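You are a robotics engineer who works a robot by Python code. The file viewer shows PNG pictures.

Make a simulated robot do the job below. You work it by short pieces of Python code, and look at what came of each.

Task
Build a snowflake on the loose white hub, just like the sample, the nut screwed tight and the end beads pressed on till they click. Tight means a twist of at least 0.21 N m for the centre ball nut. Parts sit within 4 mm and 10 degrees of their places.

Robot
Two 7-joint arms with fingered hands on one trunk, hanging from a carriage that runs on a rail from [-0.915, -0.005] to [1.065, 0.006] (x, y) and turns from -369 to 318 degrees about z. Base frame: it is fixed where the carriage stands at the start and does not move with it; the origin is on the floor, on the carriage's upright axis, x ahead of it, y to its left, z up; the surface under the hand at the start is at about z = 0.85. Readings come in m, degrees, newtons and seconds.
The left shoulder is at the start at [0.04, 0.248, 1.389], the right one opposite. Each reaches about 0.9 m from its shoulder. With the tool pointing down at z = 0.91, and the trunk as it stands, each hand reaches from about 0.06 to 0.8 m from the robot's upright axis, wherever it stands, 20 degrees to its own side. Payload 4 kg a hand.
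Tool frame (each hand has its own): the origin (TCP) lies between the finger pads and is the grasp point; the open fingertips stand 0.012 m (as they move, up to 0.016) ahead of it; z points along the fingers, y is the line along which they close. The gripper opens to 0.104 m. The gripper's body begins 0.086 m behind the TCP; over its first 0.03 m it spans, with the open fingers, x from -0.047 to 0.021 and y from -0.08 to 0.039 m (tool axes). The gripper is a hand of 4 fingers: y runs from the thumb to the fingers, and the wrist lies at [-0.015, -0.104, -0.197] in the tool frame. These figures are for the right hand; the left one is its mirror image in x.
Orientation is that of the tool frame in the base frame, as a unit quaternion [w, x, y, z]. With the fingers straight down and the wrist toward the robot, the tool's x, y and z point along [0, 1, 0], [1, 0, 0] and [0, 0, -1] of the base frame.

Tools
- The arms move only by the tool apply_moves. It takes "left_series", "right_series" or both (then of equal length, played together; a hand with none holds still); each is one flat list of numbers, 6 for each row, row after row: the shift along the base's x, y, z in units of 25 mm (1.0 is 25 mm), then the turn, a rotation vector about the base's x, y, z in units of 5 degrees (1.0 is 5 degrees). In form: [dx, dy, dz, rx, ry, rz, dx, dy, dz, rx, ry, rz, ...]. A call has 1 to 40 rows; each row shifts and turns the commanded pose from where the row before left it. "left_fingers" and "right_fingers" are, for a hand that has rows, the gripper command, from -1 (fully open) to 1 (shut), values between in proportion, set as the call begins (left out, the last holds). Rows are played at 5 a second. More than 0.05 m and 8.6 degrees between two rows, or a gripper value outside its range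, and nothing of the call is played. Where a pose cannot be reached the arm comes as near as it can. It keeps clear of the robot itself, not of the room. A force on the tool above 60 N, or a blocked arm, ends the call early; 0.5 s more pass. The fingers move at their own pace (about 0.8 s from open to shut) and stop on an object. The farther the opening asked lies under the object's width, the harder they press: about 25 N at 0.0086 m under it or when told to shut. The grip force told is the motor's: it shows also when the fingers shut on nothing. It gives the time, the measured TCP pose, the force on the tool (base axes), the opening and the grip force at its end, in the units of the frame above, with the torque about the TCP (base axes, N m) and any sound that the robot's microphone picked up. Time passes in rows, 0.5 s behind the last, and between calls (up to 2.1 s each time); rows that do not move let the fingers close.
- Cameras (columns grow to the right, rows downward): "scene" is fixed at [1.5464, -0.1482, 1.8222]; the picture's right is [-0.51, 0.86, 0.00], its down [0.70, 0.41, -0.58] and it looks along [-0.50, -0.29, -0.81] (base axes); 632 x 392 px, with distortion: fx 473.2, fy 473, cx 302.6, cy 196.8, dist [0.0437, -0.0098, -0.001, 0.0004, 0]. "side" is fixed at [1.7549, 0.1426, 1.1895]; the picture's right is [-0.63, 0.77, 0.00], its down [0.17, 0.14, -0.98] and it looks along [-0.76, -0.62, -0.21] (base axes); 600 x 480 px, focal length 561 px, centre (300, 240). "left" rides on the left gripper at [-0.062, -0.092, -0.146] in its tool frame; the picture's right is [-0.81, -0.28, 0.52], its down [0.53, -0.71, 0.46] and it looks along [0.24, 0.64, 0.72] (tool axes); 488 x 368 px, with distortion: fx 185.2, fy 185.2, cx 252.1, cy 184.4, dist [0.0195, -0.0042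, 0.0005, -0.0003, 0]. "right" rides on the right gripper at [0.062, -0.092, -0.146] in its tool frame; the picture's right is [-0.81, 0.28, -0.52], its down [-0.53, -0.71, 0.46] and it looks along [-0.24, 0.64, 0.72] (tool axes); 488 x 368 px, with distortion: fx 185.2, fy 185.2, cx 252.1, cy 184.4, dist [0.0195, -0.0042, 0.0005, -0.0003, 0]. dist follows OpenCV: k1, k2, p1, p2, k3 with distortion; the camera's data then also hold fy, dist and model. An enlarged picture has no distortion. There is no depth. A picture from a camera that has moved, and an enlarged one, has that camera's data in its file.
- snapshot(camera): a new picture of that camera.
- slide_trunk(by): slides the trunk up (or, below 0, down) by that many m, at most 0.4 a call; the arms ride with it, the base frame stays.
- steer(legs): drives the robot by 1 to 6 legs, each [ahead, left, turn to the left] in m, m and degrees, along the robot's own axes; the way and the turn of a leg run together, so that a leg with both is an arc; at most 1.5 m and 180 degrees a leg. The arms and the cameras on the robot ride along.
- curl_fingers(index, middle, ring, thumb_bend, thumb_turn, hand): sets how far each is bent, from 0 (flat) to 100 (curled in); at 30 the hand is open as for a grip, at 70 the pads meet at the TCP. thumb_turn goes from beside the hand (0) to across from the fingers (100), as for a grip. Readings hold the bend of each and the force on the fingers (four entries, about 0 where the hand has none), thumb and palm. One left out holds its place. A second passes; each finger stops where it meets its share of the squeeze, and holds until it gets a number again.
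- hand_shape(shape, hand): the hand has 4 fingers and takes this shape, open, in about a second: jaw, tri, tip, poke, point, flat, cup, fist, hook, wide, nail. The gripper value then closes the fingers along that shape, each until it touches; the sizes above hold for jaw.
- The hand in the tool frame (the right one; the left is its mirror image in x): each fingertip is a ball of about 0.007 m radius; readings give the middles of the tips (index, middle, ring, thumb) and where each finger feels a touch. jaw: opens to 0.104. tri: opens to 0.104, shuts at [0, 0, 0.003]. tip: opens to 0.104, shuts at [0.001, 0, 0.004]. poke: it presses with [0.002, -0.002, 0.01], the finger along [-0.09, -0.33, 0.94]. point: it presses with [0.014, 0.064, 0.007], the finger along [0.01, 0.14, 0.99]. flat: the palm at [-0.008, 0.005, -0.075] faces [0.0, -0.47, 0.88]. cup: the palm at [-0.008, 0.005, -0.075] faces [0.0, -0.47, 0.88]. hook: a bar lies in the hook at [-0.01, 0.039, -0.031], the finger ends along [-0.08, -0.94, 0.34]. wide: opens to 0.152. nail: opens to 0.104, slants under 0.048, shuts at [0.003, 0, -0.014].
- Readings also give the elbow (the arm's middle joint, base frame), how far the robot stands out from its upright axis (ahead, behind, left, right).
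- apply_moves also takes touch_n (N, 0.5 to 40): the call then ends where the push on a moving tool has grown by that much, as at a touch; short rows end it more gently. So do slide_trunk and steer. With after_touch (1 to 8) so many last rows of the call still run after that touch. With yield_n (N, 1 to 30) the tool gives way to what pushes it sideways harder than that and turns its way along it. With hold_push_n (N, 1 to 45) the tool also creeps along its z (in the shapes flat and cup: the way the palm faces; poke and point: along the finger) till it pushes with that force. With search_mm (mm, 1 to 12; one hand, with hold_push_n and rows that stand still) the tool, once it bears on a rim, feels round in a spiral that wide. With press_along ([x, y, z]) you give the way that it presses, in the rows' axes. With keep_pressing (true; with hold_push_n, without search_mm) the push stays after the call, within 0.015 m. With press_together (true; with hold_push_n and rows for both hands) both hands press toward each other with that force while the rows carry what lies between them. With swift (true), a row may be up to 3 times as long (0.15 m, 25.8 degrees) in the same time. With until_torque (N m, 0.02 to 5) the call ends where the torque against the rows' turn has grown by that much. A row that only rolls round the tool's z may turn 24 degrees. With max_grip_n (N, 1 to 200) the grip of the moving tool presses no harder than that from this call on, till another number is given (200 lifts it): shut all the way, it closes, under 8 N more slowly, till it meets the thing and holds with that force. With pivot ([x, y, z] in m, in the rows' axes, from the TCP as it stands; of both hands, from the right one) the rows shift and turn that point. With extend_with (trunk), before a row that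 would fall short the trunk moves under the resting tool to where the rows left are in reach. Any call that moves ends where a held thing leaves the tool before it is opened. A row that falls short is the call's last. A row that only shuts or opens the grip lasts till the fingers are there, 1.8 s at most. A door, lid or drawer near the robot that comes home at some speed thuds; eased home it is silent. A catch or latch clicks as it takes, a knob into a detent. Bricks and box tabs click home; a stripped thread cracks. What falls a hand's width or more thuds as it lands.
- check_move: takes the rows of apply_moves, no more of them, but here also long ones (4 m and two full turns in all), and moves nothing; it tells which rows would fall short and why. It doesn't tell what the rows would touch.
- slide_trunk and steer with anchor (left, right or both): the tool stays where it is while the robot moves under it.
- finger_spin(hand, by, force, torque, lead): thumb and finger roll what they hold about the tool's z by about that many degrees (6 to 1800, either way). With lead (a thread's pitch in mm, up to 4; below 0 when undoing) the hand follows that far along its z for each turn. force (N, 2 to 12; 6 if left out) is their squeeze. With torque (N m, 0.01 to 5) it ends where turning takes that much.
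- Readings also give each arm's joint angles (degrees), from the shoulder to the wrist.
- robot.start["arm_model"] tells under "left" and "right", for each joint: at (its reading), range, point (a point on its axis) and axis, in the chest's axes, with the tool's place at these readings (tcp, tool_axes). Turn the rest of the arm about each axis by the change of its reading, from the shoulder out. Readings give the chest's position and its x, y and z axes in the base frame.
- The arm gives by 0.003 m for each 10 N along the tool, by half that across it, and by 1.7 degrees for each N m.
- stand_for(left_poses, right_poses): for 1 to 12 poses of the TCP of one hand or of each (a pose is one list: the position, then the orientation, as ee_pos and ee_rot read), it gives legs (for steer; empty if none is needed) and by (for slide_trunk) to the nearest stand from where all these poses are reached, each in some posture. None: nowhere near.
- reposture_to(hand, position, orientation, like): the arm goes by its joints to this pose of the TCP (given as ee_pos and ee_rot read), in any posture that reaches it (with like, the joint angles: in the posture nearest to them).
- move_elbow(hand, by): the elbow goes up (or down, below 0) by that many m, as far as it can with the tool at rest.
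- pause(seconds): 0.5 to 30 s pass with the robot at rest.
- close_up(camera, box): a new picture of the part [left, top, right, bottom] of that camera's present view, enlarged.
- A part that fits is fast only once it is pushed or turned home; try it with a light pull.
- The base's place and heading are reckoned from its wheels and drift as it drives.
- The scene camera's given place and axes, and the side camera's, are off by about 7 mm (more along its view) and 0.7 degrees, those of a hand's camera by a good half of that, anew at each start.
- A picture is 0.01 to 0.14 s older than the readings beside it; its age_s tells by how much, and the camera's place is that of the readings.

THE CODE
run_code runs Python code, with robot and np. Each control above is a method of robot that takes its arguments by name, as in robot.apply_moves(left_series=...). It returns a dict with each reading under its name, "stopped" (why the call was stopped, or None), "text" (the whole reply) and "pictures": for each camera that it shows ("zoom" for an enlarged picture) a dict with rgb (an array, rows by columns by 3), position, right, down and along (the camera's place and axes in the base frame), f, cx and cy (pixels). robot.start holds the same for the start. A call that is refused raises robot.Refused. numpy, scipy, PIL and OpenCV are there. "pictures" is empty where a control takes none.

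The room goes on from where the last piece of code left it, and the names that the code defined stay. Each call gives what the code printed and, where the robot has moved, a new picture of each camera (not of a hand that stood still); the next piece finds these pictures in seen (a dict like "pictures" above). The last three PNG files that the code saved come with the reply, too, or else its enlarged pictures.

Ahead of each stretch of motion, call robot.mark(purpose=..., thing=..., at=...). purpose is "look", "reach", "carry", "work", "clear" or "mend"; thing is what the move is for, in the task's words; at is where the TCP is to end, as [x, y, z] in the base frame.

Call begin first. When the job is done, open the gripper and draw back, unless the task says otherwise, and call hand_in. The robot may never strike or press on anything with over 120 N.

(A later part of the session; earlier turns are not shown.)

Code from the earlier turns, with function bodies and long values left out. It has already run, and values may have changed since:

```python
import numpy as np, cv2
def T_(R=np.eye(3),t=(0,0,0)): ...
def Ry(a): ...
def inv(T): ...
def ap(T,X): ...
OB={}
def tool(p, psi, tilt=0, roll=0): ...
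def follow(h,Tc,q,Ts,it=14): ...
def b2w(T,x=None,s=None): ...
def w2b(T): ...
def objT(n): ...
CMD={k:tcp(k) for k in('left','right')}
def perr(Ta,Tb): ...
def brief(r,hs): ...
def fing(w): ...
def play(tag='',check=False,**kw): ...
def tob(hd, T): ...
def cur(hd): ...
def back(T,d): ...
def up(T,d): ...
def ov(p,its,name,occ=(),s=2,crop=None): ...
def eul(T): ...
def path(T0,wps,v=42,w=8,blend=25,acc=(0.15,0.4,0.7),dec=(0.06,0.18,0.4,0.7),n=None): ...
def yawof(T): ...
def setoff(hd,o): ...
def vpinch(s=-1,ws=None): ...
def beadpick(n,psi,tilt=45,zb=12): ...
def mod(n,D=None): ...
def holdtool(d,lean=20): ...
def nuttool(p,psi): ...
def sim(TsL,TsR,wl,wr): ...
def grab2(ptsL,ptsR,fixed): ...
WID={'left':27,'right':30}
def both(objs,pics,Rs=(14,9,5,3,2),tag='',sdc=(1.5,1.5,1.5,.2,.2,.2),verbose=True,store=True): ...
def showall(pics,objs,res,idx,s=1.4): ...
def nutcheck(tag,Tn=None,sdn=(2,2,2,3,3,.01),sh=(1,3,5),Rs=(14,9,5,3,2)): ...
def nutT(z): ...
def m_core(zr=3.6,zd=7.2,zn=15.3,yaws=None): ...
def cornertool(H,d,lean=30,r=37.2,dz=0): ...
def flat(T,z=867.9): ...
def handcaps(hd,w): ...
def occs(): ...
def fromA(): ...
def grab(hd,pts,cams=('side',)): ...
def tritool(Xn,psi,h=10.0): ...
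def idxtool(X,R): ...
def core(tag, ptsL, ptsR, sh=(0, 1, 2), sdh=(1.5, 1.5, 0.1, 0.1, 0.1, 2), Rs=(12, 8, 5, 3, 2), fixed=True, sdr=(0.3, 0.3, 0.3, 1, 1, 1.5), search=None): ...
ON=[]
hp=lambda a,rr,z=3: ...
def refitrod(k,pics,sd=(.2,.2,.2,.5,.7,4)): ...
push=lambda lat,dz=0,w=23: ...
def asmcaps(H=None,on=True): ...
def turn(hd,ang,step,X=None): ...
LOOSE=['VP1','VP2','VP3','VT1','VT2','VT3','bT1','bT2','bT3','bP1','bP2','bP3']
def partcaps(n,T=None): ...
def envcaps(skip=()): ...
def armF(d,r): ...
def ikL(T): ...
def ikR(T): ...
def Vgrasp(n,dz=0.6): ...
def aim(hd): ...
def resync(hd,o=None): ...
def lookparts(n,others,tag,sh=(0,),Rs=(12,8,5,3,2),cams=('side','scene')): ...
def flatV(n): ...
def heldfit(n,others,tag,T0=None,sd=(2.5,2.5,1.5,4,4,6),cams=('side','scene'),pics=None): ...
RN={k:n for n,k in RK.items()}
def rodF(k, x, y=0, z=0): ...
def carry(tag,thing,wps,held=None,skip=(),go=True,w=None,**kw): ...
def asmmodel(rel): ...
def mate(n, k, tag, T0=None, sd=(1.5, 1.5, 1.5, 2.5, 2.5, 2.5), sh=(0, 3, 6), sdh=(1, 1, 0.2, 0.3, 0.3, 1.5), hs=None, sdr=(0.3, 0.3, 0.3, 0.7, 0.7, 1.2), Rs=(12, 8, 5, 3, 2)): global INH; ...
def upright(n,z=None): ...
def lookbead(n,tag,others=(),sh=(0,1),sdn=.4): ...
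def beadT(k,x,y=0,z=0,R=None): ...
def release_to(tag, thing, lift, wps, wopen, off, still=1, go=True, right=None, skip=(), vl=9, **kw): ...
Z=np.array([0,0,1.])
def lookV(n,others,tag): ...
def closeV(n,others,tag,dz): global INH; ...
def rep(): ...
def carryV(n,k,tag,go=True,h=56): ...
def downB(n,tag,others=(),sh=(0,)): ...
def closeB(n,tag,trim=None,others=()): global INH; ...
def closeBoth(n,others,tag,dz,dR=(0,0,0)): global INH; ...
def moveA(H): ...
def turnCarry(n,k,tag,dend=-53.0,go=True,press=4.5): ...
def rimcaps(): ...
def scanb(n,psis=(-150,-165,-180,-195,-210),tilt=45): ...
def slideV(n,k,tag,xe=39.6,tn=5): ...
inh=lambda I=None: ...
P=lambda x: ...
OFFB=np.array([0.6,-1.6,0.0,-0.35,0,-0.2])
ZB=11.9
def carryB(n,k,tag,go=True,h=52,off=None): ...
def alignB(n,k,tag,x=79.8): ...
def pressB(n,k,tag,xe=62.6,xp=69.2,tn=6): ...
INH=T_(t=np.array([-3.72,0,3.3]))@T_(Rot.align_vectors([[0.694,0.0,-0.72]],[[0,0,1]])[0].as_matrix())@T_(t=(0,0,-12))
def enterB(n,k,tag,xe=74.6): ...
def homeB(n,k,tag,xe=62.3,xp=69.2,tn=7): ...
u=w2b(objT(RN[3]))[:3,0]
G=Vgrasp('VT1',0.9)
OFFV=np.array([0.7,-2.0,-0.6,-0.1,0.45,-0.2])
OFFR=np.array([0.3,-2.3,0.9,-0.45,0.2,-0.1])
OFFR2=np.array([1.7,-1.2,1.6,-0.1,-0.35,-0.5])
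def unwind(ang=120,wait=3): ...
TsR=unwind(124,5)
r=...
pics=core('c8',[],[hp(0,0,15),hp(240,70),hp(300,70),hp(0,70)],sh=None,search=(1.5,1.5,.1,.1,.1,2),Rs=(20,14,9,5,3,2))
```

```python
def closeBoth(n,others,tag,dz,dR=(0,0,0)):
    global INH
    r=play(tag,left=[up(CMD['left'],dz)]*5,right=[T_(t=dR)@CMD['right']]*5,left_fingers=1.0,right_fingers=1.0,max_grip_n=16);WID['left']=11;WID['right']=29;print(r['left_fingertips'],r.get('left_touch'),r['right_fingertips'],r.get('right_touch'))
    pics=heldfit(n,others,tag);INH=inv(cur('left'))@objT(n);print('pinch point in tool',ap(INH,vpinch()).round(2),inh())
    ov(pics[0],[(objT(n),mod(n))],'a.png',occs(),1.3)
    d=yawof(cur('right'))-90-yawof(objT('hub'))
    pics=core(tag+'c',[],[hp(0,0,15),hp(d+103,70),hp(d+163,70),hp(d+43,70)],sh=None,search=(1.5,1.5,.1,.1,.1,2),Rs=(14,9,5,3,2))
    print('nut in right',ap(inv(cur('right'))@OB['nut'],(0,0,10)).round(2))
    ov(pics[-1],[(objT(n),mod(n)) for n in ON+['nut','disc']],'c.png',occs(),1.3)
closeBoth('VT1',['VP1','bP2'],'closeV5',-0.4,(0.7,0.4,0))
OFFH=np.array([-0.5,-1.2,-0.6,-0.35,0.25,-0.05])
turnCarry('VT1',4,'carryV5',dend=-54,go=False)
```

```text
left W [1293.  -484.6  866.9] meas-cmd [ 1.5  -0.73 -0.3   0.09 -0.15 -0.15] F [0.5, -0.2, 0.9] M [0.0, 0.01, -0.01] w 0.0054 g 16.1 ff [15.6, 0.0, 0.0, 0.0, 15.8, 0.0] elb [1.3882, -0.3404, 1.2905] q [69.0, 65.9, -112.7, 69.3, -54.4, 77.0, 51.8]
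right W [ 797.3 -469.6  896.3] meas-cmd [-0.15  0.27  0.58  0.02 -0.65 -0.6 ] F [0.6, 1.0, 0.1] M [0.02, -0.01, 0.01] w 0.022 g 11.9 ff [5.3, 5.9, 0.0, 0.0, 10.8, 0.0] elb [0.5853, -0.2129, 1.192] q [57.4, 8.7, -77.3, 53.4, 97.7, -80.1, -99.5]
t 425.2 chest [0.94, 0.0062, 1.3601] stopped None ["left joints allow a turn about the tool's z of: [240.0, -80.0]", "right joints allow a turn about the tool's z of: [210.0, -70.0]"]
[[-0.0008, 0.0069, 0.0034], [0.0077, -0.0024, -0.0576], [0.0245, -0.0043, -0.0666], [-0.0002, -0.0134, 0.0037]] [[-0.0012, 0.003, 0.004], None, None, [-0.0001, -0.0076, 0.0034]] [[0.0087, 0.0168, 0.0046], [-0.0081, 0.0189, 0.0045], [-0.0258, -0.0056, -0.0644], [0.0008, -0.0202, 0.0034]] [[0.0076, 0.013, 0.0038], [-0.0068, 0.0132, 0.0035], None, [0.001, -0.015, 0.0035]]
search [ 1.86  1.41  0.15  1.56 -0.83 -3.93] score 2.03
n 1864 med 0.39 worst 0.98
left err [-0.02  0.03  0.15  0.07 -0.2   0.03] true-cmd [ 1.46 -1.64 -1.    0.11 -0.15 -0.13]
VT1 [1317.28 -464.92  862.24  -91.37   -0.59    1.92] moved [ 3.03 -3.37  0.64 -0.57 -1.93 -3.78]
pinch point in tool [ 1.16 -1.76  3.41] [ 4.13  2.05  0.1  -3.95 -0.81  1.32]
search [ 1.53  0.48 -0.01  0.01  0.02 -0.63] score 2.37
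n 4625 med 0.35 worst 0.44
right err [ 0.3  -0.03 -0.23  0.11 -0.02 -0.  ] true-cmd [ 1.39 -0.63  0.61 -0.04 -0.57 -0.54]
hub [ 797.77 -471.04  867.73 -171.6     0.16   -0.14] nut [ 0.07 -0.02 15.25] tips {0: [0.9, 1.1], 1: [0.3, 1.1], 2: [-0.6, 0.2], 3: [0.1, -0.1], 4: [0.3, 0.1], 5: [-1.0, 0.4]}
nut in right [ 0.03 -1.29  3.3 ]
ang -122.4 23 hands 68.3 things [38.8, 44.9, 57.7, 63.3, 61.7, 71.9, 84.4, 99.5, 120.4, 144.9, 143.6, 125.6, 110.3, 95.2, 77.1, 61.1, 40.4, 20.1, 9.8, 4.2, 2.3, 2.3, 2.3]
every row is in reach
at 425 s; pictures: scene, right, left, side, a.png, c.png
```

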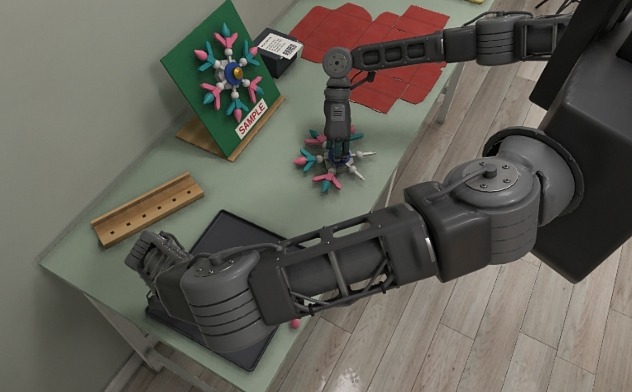

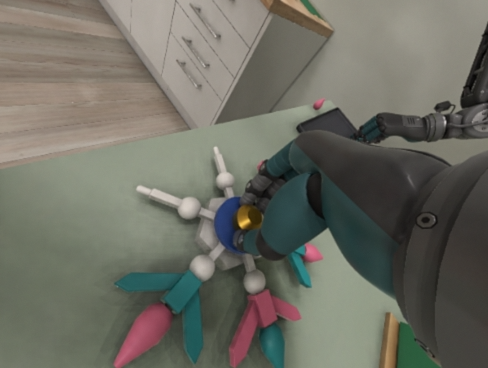

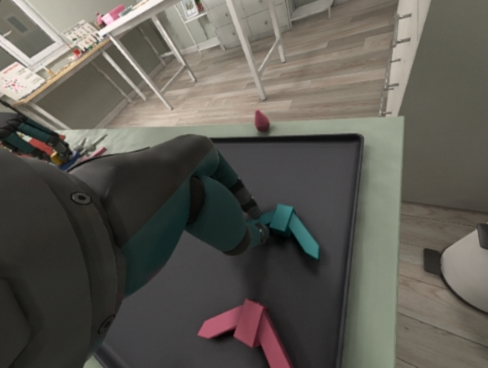

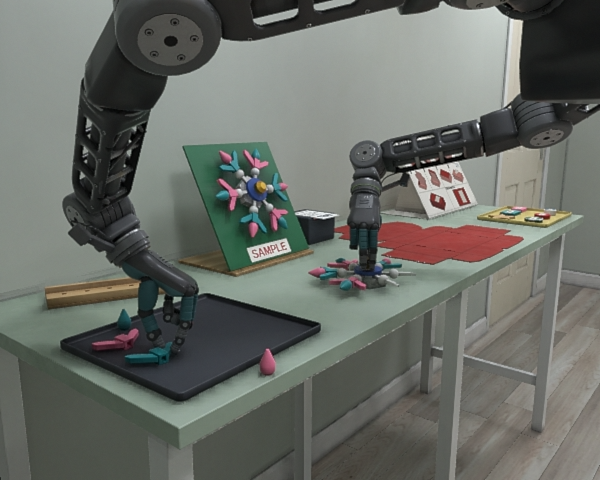

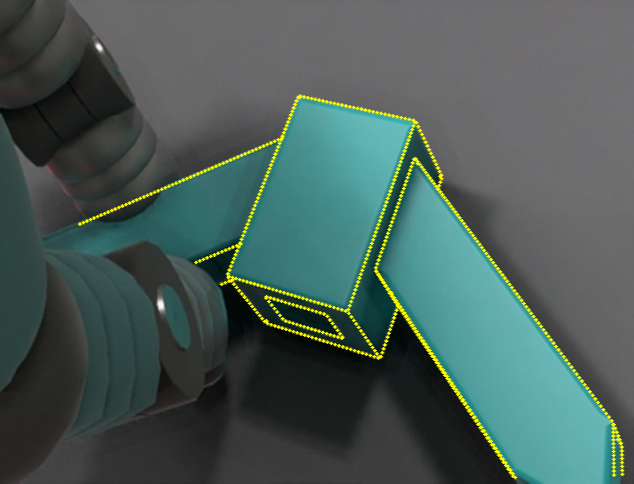

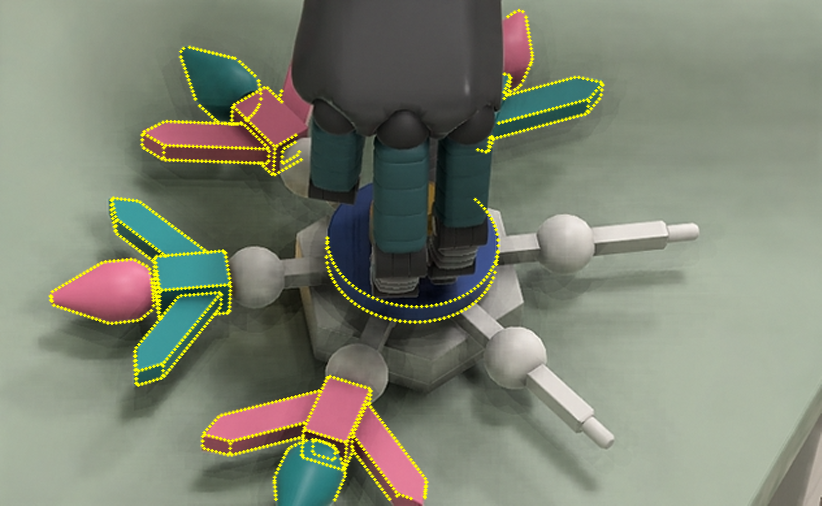

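```python
r=turnCarry('VT1',4,'carryV5',dend=-54)
pics=mate('VT1',4,'preV5',hs=(1.5,1.5,.1,.2,.2,3),Rs=(18,12,8,5,3,2),sh=(0,3,7));rep()
```

```text
ang -122.4 23 hands 68.3 things [38.8, 44.9, 57.7, 63.3, 61.7, 71.9, 84.4, 99.5, 120.4, 144.9, 143.6, 125.6, 110.3, 95.2, 77.1, 61.1, 40.4, 20.1, 9.8, 4.2, 2.3, 2.3, 2.3]
every row is in reach
left W [ 859.5 -583.2  878.5] meas-cmd [ 1.09  1.36  0.54  0.02  0.03 -0.21] F [0.0, -0.1, -0.2] M [-0.02, 0.02, -0.01] w 0.0046 g 16.3 ff [15.2, 0.1, 0.1, 0.1, 15.1, 0.0] elb [1.1676, -0.4147, 1.2397] q [69.2, 23.2, -104.6, 50.0, -42.7, 51.0, 100.9]
right W [ 800.9 -468.5  894.7] meas-cmd [ 0.33 -1.48  3.85 -0.42  0.04 -0.21] F [-0.7, 1.5, 5.0] M [0.06, 0.04, -0.02] w 0.0228 g 16.2 ff [7.7, 7.9, 0.1, 0.0, 16.0, 0.0] elb [0.5533, -0.103, 1.105] q [34.0, 20.6, -68.6, 97.3, 8.3, -69.4, 57.0]
t 430.3 chest [0.9398, 0.0062, 1.3597] stopped None ["left joints allow a turn about the tool's z of: [20.0, -40.0]", "right joints allow a turn about the tool's z of: [90.0, -200.0]"]
[[0.0085, 0.017, 0.0035], [-0.0095, 0.0172, 0.0037], [-0.0257, -0.0038, -0.0664], [0.0, -0.0208, 0.0032]] [[0.0061, 0.0117, 0.0036], [-0.0075, 0.0124, 0.0033], None, [0.001, -0.016, 0.0028]]
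search [-0.31  1.43  0.01  0.03  0.09 -0.32] score 1.44
search [-1.3   0.51  0.49  2.97 -1.89  1.49] score 2.14
n 4801 med 0.35 worst 1.01
left err [ 0.36 -0.26  0.32  0.18 -0.09 -0.07] true-cmd [ 0.83  1.36  0.27  0.    0.11 -0.11]
right err [ 0.04 -0.12 -0.07 -0.1   0.12  0.06] true-cmd [-0.7  -3.13  4.33 -0.66  0.15 -0.11]
VT1 on rod 4 xyz, yaw pitch roll [82.15  3.72  1.5   2.01 -2.66  1.82]
hub [ 799.43 -467.96  867.78   65.78    0.17   -0.12] rod in hub [-0.07 -0.07 -0.03  0.26  0.03 -1.38] pinch in tool [ 0.03 -0.91  3.33]
  VT3 arm 0 r,side,up [63.2  0.2  0. ] yaw,up [2.1 0.2] roll -0.4
  bP3 arm 0 r,side,up [89.   0.8  0.5] yaw,up [0.5 0.8] tip [123.    1.1   1. ]
  VP2 arm 1 r,side,up [63.5  0.   0.1] yaw,up [-1.3  0.3] roll -0.1
  bT2 arm 1 r,side,up [89.  -0.5  0.5] yaw,up [0.4 0.5] tip [123.   -0.3   0.8]
  VT2 arm 2 r,side,up [63.1 -0.3 -0.3] yaw,up [-0.6  0.7] roll -1.1
  bP1 arm 2 r,side,up [89.1 -0.5  0.4] yaw,up [-0.4  0.2] tip [123.1  -0.7   0.5]
  VP3 arm 3 r,side,up [62.9  0.4 -0.4] yaw,up [-0.   0.2] roll -0.3
  bT3 arm 3 r,side,up [88.8 -0.  -0.1] yaw,up [ 0.1 -0.1] tip [122.8   0.   -0.2]
at 430 s; pictures: scene, right, left, side, a.png, b.png, c.png
```

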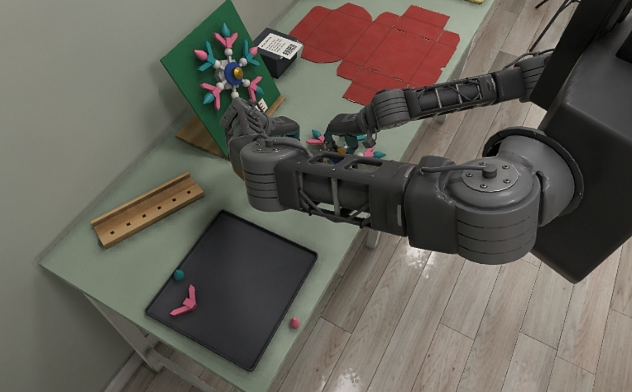

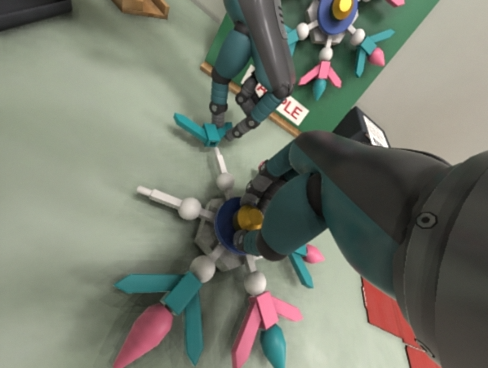

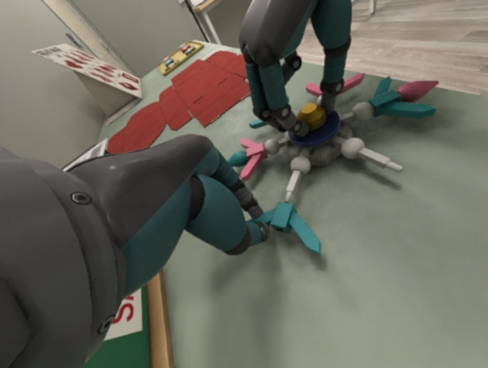

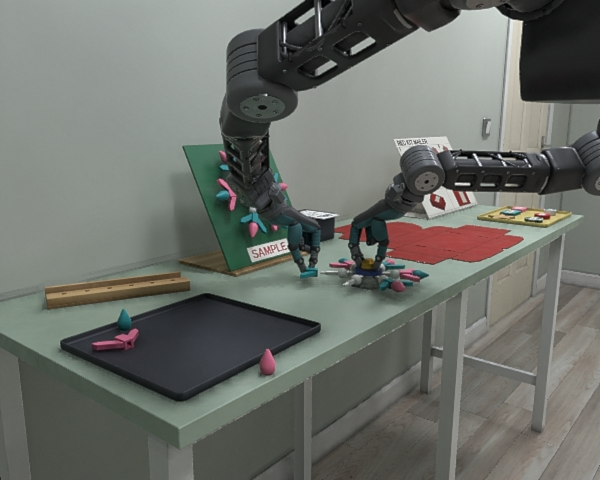

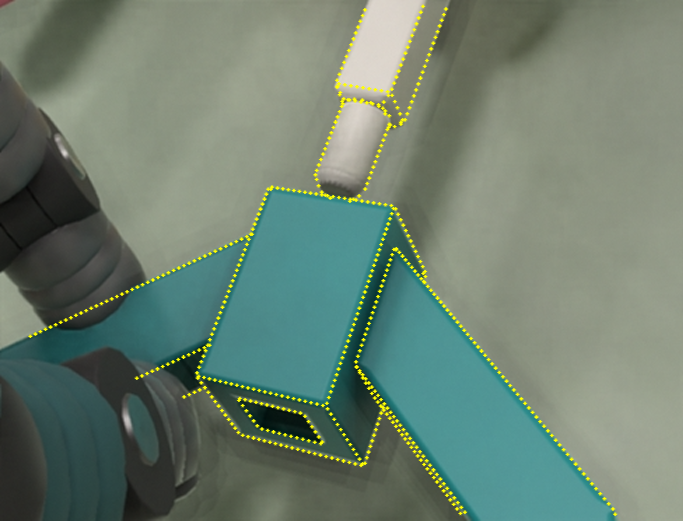

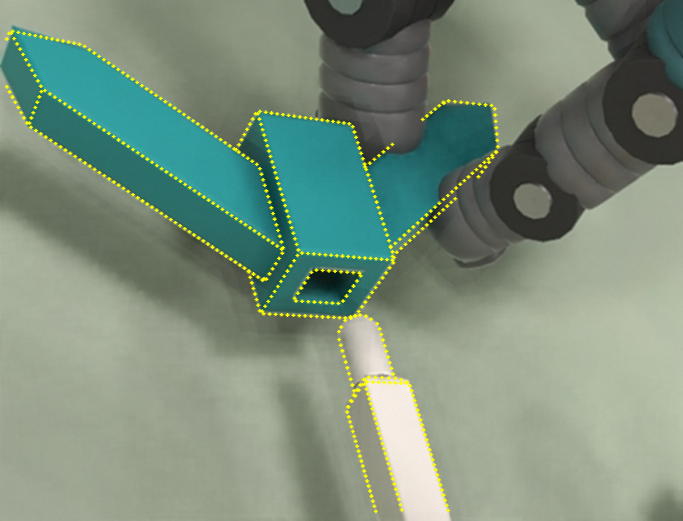

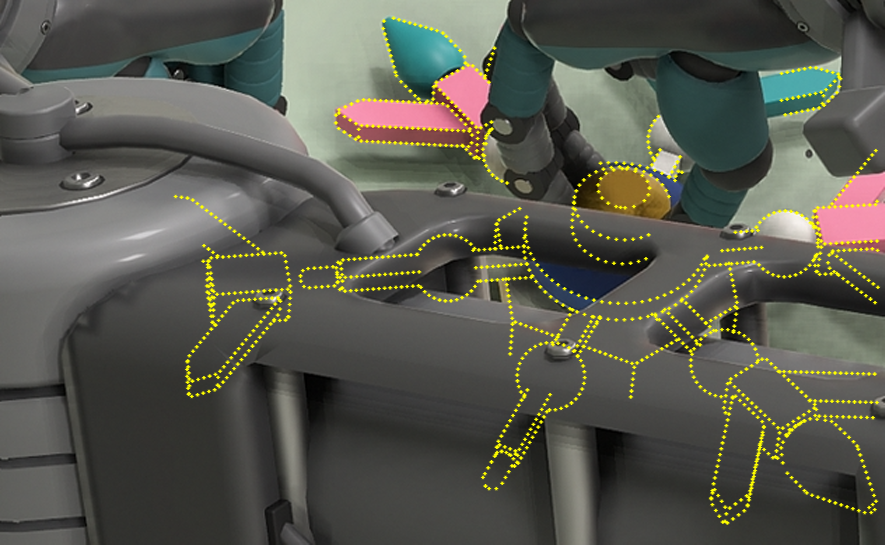

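```python
import inspect
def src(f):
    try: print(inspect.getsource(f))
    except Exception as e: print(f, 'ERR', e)
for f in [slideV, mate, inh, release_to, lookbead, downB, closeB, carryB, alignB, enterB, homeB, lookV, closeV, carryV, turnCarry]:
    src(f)
```

```text
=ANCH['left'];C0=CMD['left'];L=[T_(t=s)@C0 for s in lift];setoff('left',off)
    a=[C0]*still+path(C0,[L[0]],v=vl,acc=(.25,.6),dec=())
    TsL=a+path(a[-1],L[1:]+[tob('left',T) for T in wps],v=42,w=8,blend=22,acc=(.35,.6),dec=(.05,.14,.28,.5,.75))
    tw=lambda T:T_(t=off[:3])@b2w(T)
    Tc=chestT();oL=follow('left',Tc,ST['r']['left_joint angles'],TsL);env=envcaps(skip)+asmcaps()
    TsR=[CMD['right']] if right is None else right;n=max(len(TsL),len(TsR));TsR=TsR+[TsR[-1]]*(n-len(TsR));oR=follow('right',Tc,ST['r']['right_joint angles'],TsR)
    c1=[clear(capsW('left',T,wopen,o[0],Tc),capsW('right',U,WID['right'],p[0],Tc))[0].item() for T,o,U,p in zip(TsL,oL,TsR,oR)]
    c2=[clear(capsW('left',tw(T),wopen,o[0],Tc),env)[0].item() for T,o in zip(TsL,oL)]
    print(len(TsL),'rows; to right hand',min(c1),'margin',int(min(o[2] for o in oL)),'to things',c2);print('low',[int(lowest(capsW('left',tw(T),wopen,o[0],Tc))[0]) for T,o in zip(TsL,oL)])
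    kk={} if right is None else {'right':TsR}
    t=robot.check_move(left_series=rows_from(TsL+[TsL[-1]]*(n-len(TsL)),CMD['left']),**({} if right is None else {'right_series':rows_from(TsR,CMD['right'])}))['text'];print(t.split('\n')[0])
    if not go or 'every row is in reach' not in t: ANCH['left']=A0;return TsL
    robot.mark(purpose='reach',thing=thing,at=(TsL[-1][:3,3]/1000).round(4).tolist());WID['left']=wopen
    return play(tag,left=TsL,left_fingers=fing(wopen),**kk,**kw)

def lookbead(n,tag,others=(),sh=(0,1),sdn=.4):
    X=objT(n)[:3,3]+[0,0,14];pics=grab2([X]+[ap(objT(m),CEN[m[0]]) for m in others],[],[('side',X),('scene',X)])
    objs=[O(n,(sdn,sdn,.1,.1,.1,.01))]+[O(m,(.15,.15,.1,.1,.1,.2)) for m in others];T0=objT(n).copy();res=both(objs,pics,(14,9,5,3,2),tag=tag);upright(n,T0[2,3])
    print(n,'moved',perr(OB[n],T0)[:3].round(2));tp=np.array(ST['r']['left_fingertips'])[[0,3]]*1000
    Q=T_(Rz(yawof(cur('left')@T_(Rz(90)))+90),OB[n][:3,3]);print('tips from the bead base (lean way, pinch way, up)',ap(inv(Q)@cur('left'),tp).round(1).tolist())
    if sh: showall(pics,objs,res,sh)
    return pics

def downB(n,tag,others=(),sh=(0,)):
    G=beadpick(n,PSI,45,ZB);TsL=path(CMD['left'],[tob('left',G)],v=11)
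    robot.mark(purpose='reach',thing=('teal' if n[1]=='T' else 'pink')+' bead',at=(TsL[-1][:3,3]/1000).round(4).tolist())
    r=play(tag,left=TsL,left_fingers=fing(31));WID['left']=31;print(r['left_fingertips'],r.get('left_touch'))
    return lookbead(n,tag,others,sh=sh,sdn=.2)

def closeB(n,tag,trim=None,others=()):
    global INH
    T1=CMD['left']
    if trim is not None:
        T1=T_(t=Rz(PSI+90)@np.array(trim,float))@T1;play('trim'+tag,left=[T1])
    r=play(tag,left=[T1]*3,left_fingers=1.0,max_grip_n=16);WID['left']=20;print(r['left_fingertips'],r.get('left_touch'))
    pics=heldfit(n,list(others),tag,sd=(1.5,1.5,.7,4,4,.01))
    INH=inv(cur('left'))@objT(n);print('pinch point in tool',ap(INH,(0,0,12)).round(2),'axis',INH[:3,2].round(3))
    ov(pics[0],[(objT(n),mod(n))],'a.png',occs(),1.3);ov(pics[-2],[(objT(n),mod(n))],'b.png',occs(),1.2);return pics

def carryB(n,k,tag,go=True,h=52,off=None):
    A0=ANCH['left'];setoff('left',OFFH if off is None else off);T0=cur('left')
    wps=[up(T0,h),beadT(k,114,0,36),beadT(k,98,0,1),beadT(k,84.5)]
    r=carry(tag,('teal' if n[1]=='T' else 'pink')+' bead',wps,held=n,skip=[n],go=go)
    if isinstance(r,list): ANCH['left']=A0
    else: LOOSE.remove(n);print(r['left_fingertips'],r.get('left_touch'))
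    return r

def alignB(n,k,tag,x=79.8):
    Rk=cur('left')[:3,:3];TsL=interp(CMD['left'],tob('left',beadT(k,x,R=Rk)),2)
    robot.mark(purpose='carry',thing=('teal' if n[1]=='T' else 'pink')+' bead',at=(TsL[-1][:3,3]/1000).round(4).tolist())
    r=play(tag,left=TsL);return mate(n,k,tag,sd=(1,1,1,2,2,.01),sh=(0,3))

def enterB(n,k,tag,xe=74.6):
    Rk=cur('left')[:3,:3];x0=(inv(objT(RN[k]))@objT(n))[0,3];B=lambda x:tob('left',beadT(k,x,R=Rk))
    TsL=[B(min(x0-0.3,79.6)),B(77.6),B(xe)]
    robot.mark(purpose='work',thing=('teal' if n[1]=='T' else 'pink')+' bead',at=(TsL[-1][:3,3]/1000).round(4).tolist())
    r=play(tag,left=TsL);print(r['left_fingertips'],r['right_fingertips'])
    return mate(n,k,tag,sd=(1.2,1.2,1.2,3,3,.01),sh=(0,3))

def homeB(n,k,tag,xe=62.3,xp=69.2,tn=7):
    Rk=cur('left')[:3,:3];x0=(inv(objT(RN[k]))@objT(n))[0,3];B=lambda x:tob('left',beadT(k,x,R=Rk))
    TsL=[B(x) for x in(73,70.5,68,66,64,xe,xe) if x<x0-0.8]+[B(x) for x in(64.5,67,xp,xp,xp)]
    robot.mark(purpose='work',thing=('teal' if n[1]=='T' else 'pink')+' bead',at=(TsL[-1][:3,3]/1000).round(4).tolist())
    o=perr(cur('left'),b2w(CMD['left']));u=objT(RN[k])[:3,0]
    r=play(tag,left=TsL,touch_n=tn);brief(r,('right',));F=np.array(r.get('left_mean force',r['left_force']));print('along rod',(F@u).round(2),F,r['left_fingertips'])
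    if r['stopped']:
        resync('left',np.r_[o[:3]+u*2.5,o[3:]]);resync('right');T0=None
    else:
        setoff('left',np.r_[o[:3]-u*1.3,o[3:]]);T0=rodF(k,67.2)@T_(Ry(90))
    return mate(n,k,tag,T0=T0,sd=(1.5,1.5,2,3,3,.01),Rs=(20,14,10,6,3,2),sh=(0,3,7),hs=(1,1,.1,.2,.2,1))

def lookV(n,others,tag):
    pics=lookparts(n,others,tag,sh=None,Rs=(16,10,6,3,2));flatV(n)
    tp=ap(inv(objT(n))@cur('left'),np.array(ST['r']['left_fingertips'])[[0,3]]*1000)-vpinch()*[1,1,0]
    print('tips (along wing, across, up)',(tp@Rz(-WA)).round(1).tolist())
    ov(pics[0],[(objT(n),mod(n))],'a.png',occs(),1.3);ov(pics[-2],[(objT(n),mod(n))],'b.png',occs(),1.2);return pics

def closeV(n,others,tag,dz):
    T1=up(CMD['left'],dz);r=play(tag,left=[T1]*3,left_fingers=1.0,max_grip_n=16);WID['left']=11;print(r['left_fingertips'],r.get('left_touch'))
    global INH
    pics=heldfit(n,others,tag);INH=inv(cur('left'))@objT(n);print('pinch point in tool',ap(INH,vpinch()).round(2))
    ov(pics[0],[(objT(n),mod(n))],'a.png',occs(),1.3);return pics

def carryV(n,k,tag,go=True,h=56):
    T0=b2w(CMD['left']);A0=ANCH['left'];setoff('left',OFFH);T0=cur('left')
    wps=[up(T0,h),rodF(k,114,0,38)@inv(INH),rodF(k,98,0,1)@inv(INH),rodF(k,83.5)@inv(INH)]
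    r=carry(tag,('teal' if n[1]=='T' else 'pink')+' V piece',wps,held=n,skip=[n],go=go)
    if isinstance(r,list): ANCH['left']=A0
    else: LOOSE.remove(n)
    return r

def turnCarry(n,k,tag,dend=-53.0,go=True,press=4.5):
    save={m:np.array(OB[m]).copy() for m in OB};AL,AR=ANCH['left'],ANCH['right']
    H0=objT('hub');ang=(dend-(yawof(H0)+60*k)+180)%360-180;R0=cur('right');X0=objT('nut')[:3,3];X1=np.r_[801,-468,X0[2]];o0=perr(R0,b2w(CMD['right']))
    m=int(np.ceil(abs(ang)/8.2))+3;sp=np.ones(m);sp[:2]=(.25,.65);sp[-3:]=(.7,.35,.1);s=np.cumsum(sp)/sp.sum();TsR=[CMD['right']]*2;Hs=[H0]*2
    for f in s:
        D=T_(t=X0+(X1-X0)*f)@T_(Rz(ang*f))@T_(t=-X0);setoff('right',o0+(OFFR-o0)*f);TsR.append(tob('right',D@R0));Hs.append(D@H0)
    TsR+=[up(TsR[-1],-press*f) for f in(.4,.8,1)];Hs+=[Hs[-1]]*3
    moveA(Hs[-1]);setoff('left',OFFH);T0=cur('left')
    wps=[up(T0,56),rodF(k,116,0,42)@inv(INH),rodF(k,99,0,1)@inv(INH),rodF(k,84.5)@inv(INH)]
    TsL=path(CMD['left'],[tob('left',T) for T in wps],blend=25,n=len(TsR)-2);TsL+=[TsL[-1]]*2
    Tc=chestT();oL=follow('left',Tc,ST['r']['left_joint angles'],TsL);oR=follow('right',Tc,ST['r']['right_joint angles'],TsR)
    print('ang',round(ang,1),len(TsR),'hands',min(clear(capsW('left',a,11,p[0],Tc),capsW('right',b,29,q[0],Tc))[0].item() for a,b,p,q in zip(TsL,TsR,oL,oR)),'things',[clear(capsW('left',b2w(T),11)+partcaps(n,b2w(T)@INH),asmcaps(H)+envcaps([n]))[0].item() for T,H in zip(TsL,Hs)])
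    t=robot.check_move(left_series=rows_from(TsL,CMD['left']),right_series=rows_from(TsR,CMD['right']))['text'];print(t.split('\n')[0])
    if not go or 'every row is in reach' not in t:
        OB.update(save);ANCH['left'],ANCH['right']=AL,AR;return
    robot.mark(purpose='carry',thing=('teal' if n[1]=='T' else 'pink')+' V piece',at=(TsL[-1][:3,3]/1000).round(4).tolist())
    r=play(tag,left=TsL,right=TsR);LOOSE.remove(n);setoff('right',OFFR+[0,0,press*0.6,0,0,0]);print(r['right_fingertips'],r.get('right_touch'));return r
at 430 s; pictures: none, as the robot has not moved
```

```python
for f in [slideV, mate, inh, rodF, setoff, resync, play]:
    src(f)
print(inh())
```

```text
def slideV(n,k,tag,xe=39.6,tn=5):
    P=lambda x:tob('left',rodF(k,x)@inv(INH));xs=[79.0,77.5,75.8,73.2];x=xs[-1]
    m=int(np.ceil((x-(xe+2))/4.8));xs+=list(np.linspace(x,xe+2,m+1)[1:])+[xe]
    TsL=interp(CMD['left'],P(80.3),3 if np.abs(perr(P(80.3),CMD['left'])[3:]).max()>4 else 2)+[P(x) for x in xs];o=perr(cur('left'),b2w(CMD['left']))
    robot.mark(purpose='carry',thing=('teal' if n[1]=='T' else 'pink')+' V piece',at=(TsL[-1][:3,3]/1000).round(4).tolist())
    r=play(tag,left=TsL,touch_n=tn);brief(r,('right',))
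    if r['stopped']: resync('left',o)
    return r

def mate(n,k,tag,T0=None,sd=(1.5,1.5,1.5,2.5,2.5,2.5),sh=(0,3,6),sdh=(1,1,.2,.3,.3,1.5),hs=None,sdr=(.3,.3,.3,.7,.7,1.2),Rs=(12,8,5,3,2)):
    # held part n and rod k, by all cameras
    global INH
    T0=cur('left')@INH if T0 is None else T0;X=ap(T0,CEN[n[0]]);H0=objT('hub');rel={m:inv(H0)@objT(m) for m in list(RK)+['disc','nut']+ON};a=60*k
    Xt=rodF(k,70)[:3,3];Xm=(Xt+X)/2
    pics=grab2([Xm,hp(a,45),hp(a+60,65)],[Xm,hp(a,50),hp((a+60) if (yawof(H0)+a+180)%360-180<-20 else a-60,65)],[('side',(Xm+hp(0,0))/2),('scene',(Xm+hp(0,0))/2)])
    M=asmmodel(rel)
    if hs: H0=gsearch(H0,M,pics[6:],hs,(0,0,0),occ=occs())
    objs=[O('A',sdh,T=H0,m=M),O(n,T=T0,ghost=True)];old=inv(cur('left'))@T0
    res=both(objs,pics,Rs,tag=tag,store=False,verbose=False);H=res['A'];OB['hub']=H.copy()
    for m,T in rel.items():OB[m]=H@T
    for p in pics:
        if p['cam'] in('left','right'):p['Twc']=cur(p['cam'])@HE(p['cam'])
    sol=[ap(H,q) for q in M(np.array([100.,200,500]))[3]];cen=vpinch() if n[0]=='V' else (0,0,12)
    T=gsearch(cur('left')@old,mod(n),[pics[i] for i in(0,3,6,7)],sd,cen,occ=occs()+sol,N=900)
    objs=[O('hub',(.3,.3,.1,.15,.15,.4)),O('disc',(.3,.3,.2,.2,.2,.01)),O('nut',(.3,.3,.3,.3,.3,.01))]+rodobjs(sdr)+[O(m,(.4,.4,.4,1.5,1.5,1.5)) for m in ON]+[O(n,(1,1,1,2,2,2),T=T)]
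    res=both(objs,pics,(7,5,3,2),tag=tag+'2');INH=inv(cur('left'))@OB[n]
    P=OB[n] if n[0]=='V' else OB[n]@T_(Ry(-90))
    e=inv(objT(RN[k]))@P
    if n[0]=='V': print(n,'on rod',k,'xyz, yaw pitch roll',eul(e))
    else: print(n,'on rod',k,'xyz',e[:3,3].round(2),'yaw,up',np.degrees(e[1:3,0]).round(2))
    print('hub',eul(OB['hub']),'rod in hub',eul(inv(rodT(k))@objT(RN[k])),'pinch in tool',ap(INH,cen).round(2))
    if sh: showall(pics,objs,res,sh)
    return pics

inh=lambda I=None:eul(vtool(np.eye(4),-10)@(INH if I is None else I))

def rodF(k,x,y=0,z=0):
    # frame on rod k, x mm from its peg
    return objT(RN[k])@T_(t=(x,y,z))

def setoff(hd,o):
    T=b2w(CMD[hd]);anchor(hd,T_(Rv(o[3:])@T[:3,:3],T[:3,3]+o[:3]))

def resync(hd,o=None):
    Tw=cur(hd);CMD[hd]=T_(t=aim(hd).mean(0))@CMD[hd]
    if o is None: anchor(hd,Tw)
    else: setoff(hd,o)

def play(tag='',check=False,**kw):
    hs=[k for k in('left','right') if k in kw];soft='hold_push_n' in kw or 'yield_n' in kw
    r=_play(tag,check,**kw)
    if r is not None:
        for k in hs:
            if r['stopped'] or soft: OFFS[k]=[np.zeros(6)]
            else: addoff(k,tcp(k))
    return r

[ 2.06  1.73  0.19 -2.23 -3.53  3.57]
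at 430 s; pictures: none, as the robot has not moved
```

```python
r=slideV('VT1',4,'slideV5')
pics=mate('VT1',4,'onV5',sh=(0,3,7),sd=(1.5,1.5,1.5,2.5,2.5,4))
```

```text
left W [ 829.8 -551.9  877.8] meas-cmd [ 0.36  0.29  1.68 -0.12  0.24  0.17] F [-0.4, -0.1, 0.5] M [0.01, 0.02, -0.03] w 0.0045 g 16.2 ff [15.7, 0.0, 0.0, 0.1, 15.5, 0.1] elb [1.1691, -0.4107, 1.234] q [67.9, 23.1, -103.7, 54.8, -42.5, 48.0, 100.8]
t 433.5 chest [0.9399, 0.006, 1.3596] stopped None ["left joints allow a turn about the tool's z of: [30.0, -40.0]"]
right W [ 800.9 -468.8  894.6] meas-cmd [ 0.33 -1.78  3.75 -0.54  0.04 -0.21] F [0.7, 0.0, 4.6] M [0.01, -0.01, 0.04] w 0.0229 g 15.8 ff [8.4, 8.5, 0.0, 0.0, 15.9, 0.0] elb [0.5533, -0.103, 1.105] q [34.0, 20.6, -68.6, 97.3, 8.2, -69.3, 57.1]
t 433.5 chest [0.9399, 0.006, 1.3596] stopped None ["left joints allow a turn about the tool's z of: [30.0, -40.0]"]
search [ 0.12  0.32 -0.23 -0.29  0.96 -0.64] score 2.27
n 5129 med 0.33 worst 0.84
left err [-0.03 -0.01 -0.14  0.04  0.06 -0.  ] true-cmd [ 0.93  0.07  0.37 -0.1   0.06  0.11]
right err [-0.05 -0.14 -0.27 -0.03 -0.01 -0.03] true-cmd [-0.78 -3.5   3.95 -0.81  0.16 -0.2 ]
VT1 on rod 4 xyz, yaw pitch roll [40.71  0.34  0.21 -0.1   1.06 -0.66]
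hub [ 799.47 -468.42  867.81   65.53    0.14   -0.16] rod in hub [-0.12 -0.06 -0.03  0.16  0.07 -0.85] pinch in tool [-0.01 -1.24  3.58]
at 433 s; pictures: scene, left, side, a.png, b.png, c.png
```

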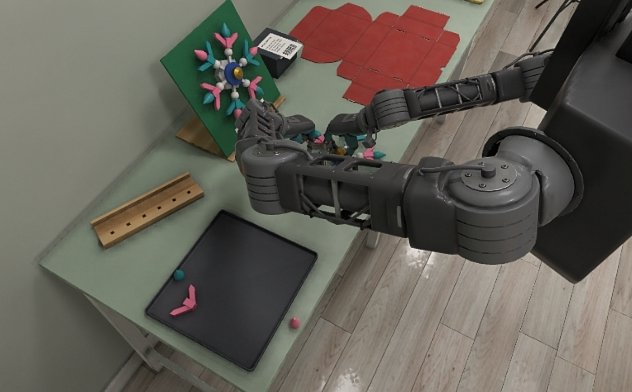

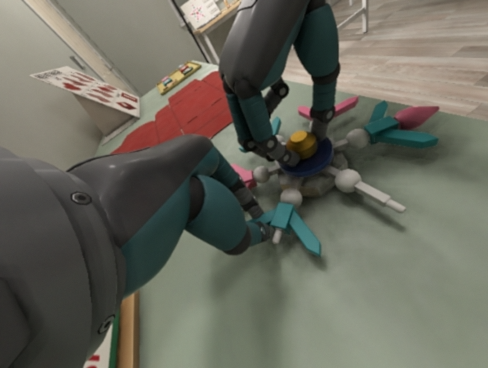

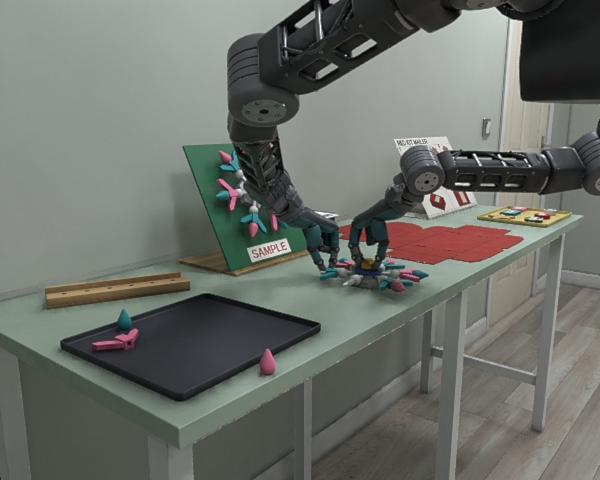

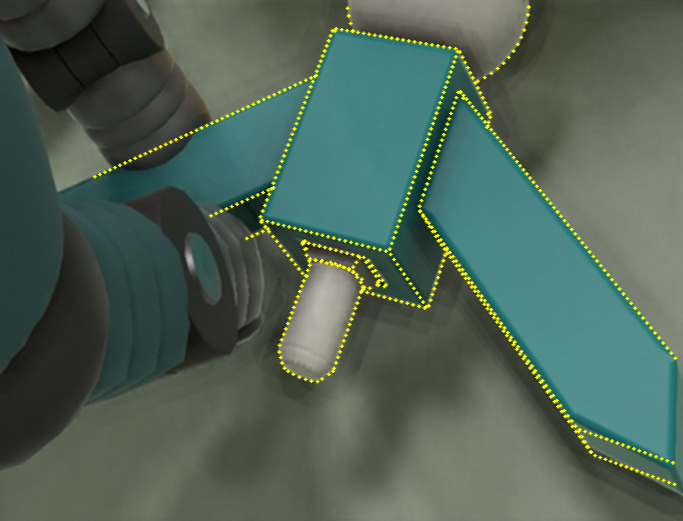

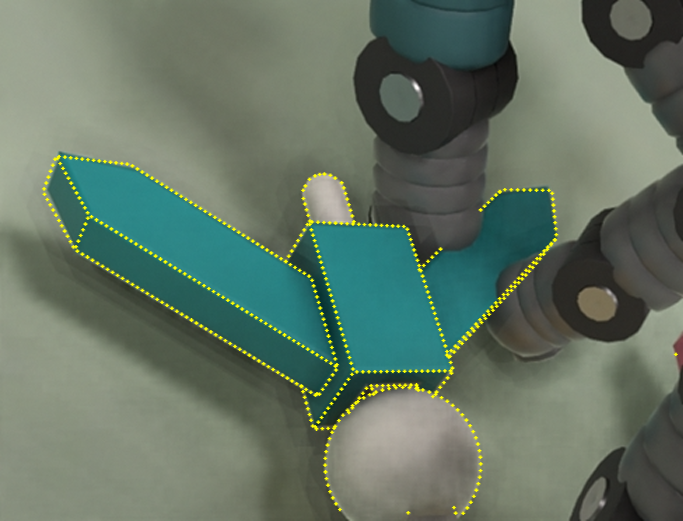

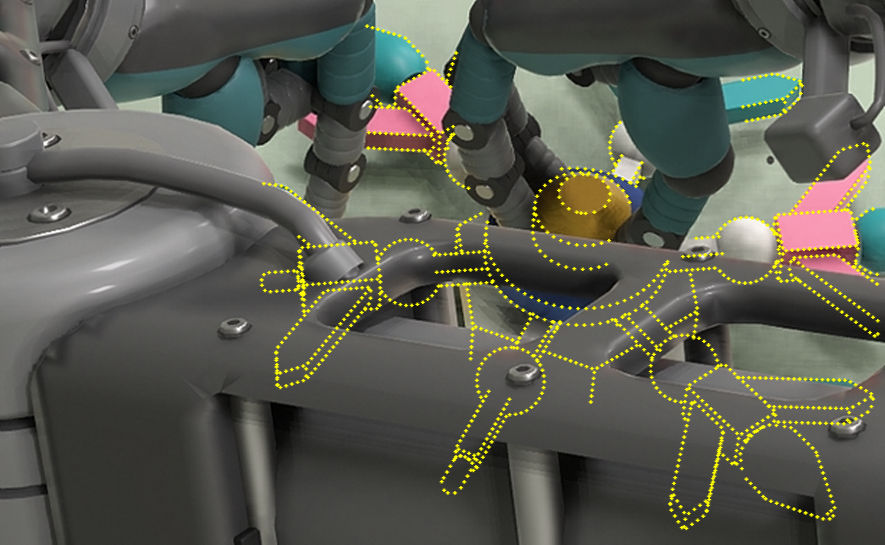

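```python
ON.append('VT1');Z=np.array([0,0,1.]);k=4;u=w2b(objT(RN[k]))[:3,0]
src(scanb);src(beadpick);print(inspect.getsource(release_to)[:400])
print(LOOSE,ZB,OFFB,eul(objT('bP2')))
scanb('bP2')
```

```text
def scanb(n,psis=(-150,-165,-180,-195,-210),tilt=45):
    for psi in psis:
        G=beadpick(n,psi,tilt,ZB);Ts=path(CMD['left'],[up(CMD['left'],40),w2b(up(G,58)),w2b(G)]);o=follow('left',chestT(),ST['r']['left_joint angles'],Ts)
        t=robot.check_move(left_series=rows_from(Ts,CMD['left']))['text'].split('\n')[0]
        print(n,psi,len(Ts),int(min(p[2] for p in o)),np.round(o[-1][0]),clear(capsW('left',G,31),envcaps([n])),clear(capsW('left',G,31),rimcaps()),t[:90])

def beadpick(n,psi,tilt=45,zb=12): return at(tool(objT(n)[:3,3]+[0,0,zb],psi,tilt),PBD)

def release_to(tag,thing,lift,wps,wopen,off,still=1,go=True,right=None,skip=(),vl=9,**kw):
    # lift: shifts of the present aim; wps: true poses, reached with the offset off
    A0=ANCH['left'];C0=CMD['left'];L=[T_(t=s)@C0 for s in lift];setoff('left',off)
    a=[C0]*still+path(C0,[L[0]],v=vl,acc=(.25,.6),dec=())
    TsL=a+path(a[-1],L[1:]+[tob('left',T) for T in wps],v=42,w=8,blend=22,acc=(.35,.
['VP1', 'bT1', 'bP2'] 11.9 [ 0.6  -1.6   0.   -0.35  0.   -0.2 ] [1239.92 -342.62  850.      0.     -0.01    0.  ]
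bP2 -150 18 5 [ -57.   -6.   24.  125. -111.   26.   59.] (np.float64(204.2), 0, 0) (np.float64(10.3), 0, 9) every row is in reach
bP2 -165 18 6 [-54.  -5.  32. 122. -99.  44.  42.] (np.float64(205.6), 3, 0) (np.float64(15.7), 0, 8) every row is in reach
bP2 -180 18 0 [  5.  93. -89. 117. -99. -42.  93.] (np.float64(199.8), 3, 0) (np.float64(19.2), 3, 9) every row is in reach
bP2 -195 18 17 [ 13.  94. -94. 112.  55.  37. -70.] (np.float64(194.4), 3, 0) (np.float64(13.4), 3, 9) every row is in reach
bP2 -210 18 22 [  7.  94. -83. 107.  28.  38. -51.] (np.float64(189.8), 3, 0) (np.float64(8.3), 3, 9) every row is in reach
at 433 s; pictures: scene, side
```

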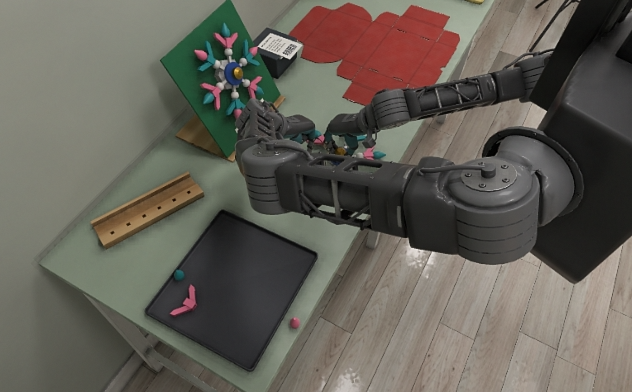

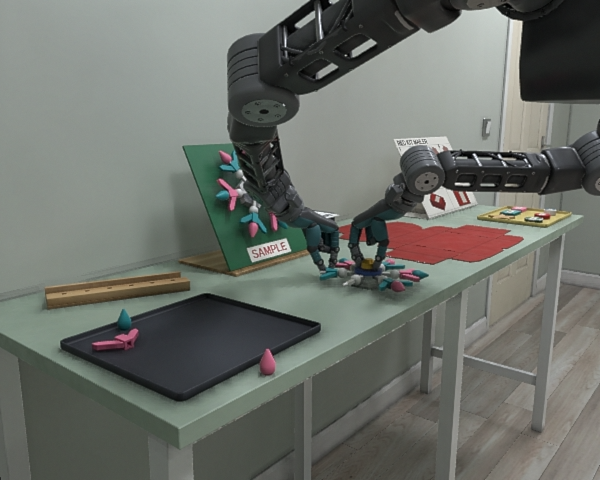

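```python
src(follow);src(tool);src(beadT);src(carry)
print(robot.start['arm_model']['left'] if isinstance(robot.start['arm_model']['left'],str) else [ (j['range']) for j in robot.start['arm_model']['left']['joints']] if 'joints' in robot.start['arm_model']['left'] else robot.start['arm_model']['left'])
print(eul(cur('left')),cur('left').round(2))
```

```text
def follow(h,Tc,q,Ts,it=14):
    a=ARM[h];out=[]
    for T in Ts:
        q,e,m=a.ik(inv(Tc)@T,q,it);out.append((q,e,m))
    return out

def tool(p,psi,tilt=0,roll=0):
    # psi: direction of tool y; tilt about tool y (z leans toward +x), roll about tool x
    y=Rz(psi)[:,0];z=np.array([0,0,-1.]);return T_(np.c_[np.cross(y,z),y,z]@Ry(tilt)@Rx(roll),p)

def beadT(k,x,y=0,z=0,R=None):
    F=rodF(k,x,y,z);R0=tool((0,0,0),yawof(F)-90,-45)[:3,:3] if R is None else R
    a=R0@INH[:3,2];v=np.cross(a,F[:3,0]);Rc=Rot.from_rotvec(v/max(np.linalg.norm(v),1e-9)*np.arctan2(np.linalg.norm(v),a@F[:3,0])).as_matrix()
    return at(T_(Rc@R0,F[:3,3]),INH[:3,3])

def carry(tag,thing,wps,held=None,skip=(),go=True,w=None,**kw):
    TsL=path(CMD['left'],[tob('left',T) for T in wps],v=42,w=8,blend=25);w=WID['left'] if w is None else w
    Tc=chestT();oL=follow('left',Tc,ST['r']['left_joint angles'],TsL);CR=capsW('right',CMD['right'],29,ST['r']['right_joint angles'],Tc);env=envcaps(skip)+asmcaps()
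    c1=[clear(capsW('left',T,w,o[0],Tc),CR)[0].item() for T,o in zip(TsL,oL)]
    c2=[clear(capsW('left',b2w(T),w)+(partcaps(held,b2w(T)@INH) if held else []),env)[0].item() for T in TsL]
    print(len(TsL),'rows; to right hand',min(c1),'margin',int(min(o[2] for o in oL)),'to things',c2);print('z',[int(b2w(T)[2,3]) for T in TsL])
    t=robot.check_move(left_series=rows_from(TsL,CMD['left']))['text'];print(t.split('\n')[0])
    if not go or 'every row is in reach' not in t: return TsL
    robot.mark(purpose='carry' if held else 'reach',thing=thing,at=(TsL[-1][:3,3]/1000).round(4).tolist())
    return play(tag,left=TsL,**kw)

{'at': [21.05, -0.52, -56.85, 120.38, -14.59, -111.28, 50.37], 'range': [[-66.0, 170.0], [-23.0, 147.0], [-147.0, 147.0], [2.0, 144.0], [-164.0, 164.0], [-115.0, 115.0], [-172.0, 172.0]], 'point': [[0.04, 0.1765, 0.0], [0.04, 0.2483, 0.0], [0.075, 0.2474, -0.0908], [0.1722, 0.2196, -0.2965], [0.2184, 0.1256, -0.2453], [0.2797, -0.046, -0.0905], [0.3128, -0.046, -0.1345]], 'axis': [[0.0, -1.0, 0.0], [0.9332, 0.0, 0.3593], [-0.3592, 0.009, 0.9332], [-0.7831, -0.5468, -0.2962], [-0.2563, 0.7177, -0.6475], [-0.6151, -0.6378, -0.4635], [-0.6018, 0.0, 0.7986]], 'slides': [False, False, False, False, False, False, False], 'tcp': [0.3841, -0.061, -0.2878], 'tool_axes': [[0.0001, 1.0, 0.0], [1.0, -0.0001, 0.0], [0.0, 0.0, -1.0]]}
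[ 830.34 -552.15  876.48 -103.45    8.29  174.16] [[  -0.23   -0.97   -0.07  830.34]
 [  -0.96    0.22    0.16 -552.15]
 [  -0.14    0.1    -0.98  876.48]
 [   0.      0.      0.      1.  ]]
at 433 s; pictures: none, as the robot has not moved
```

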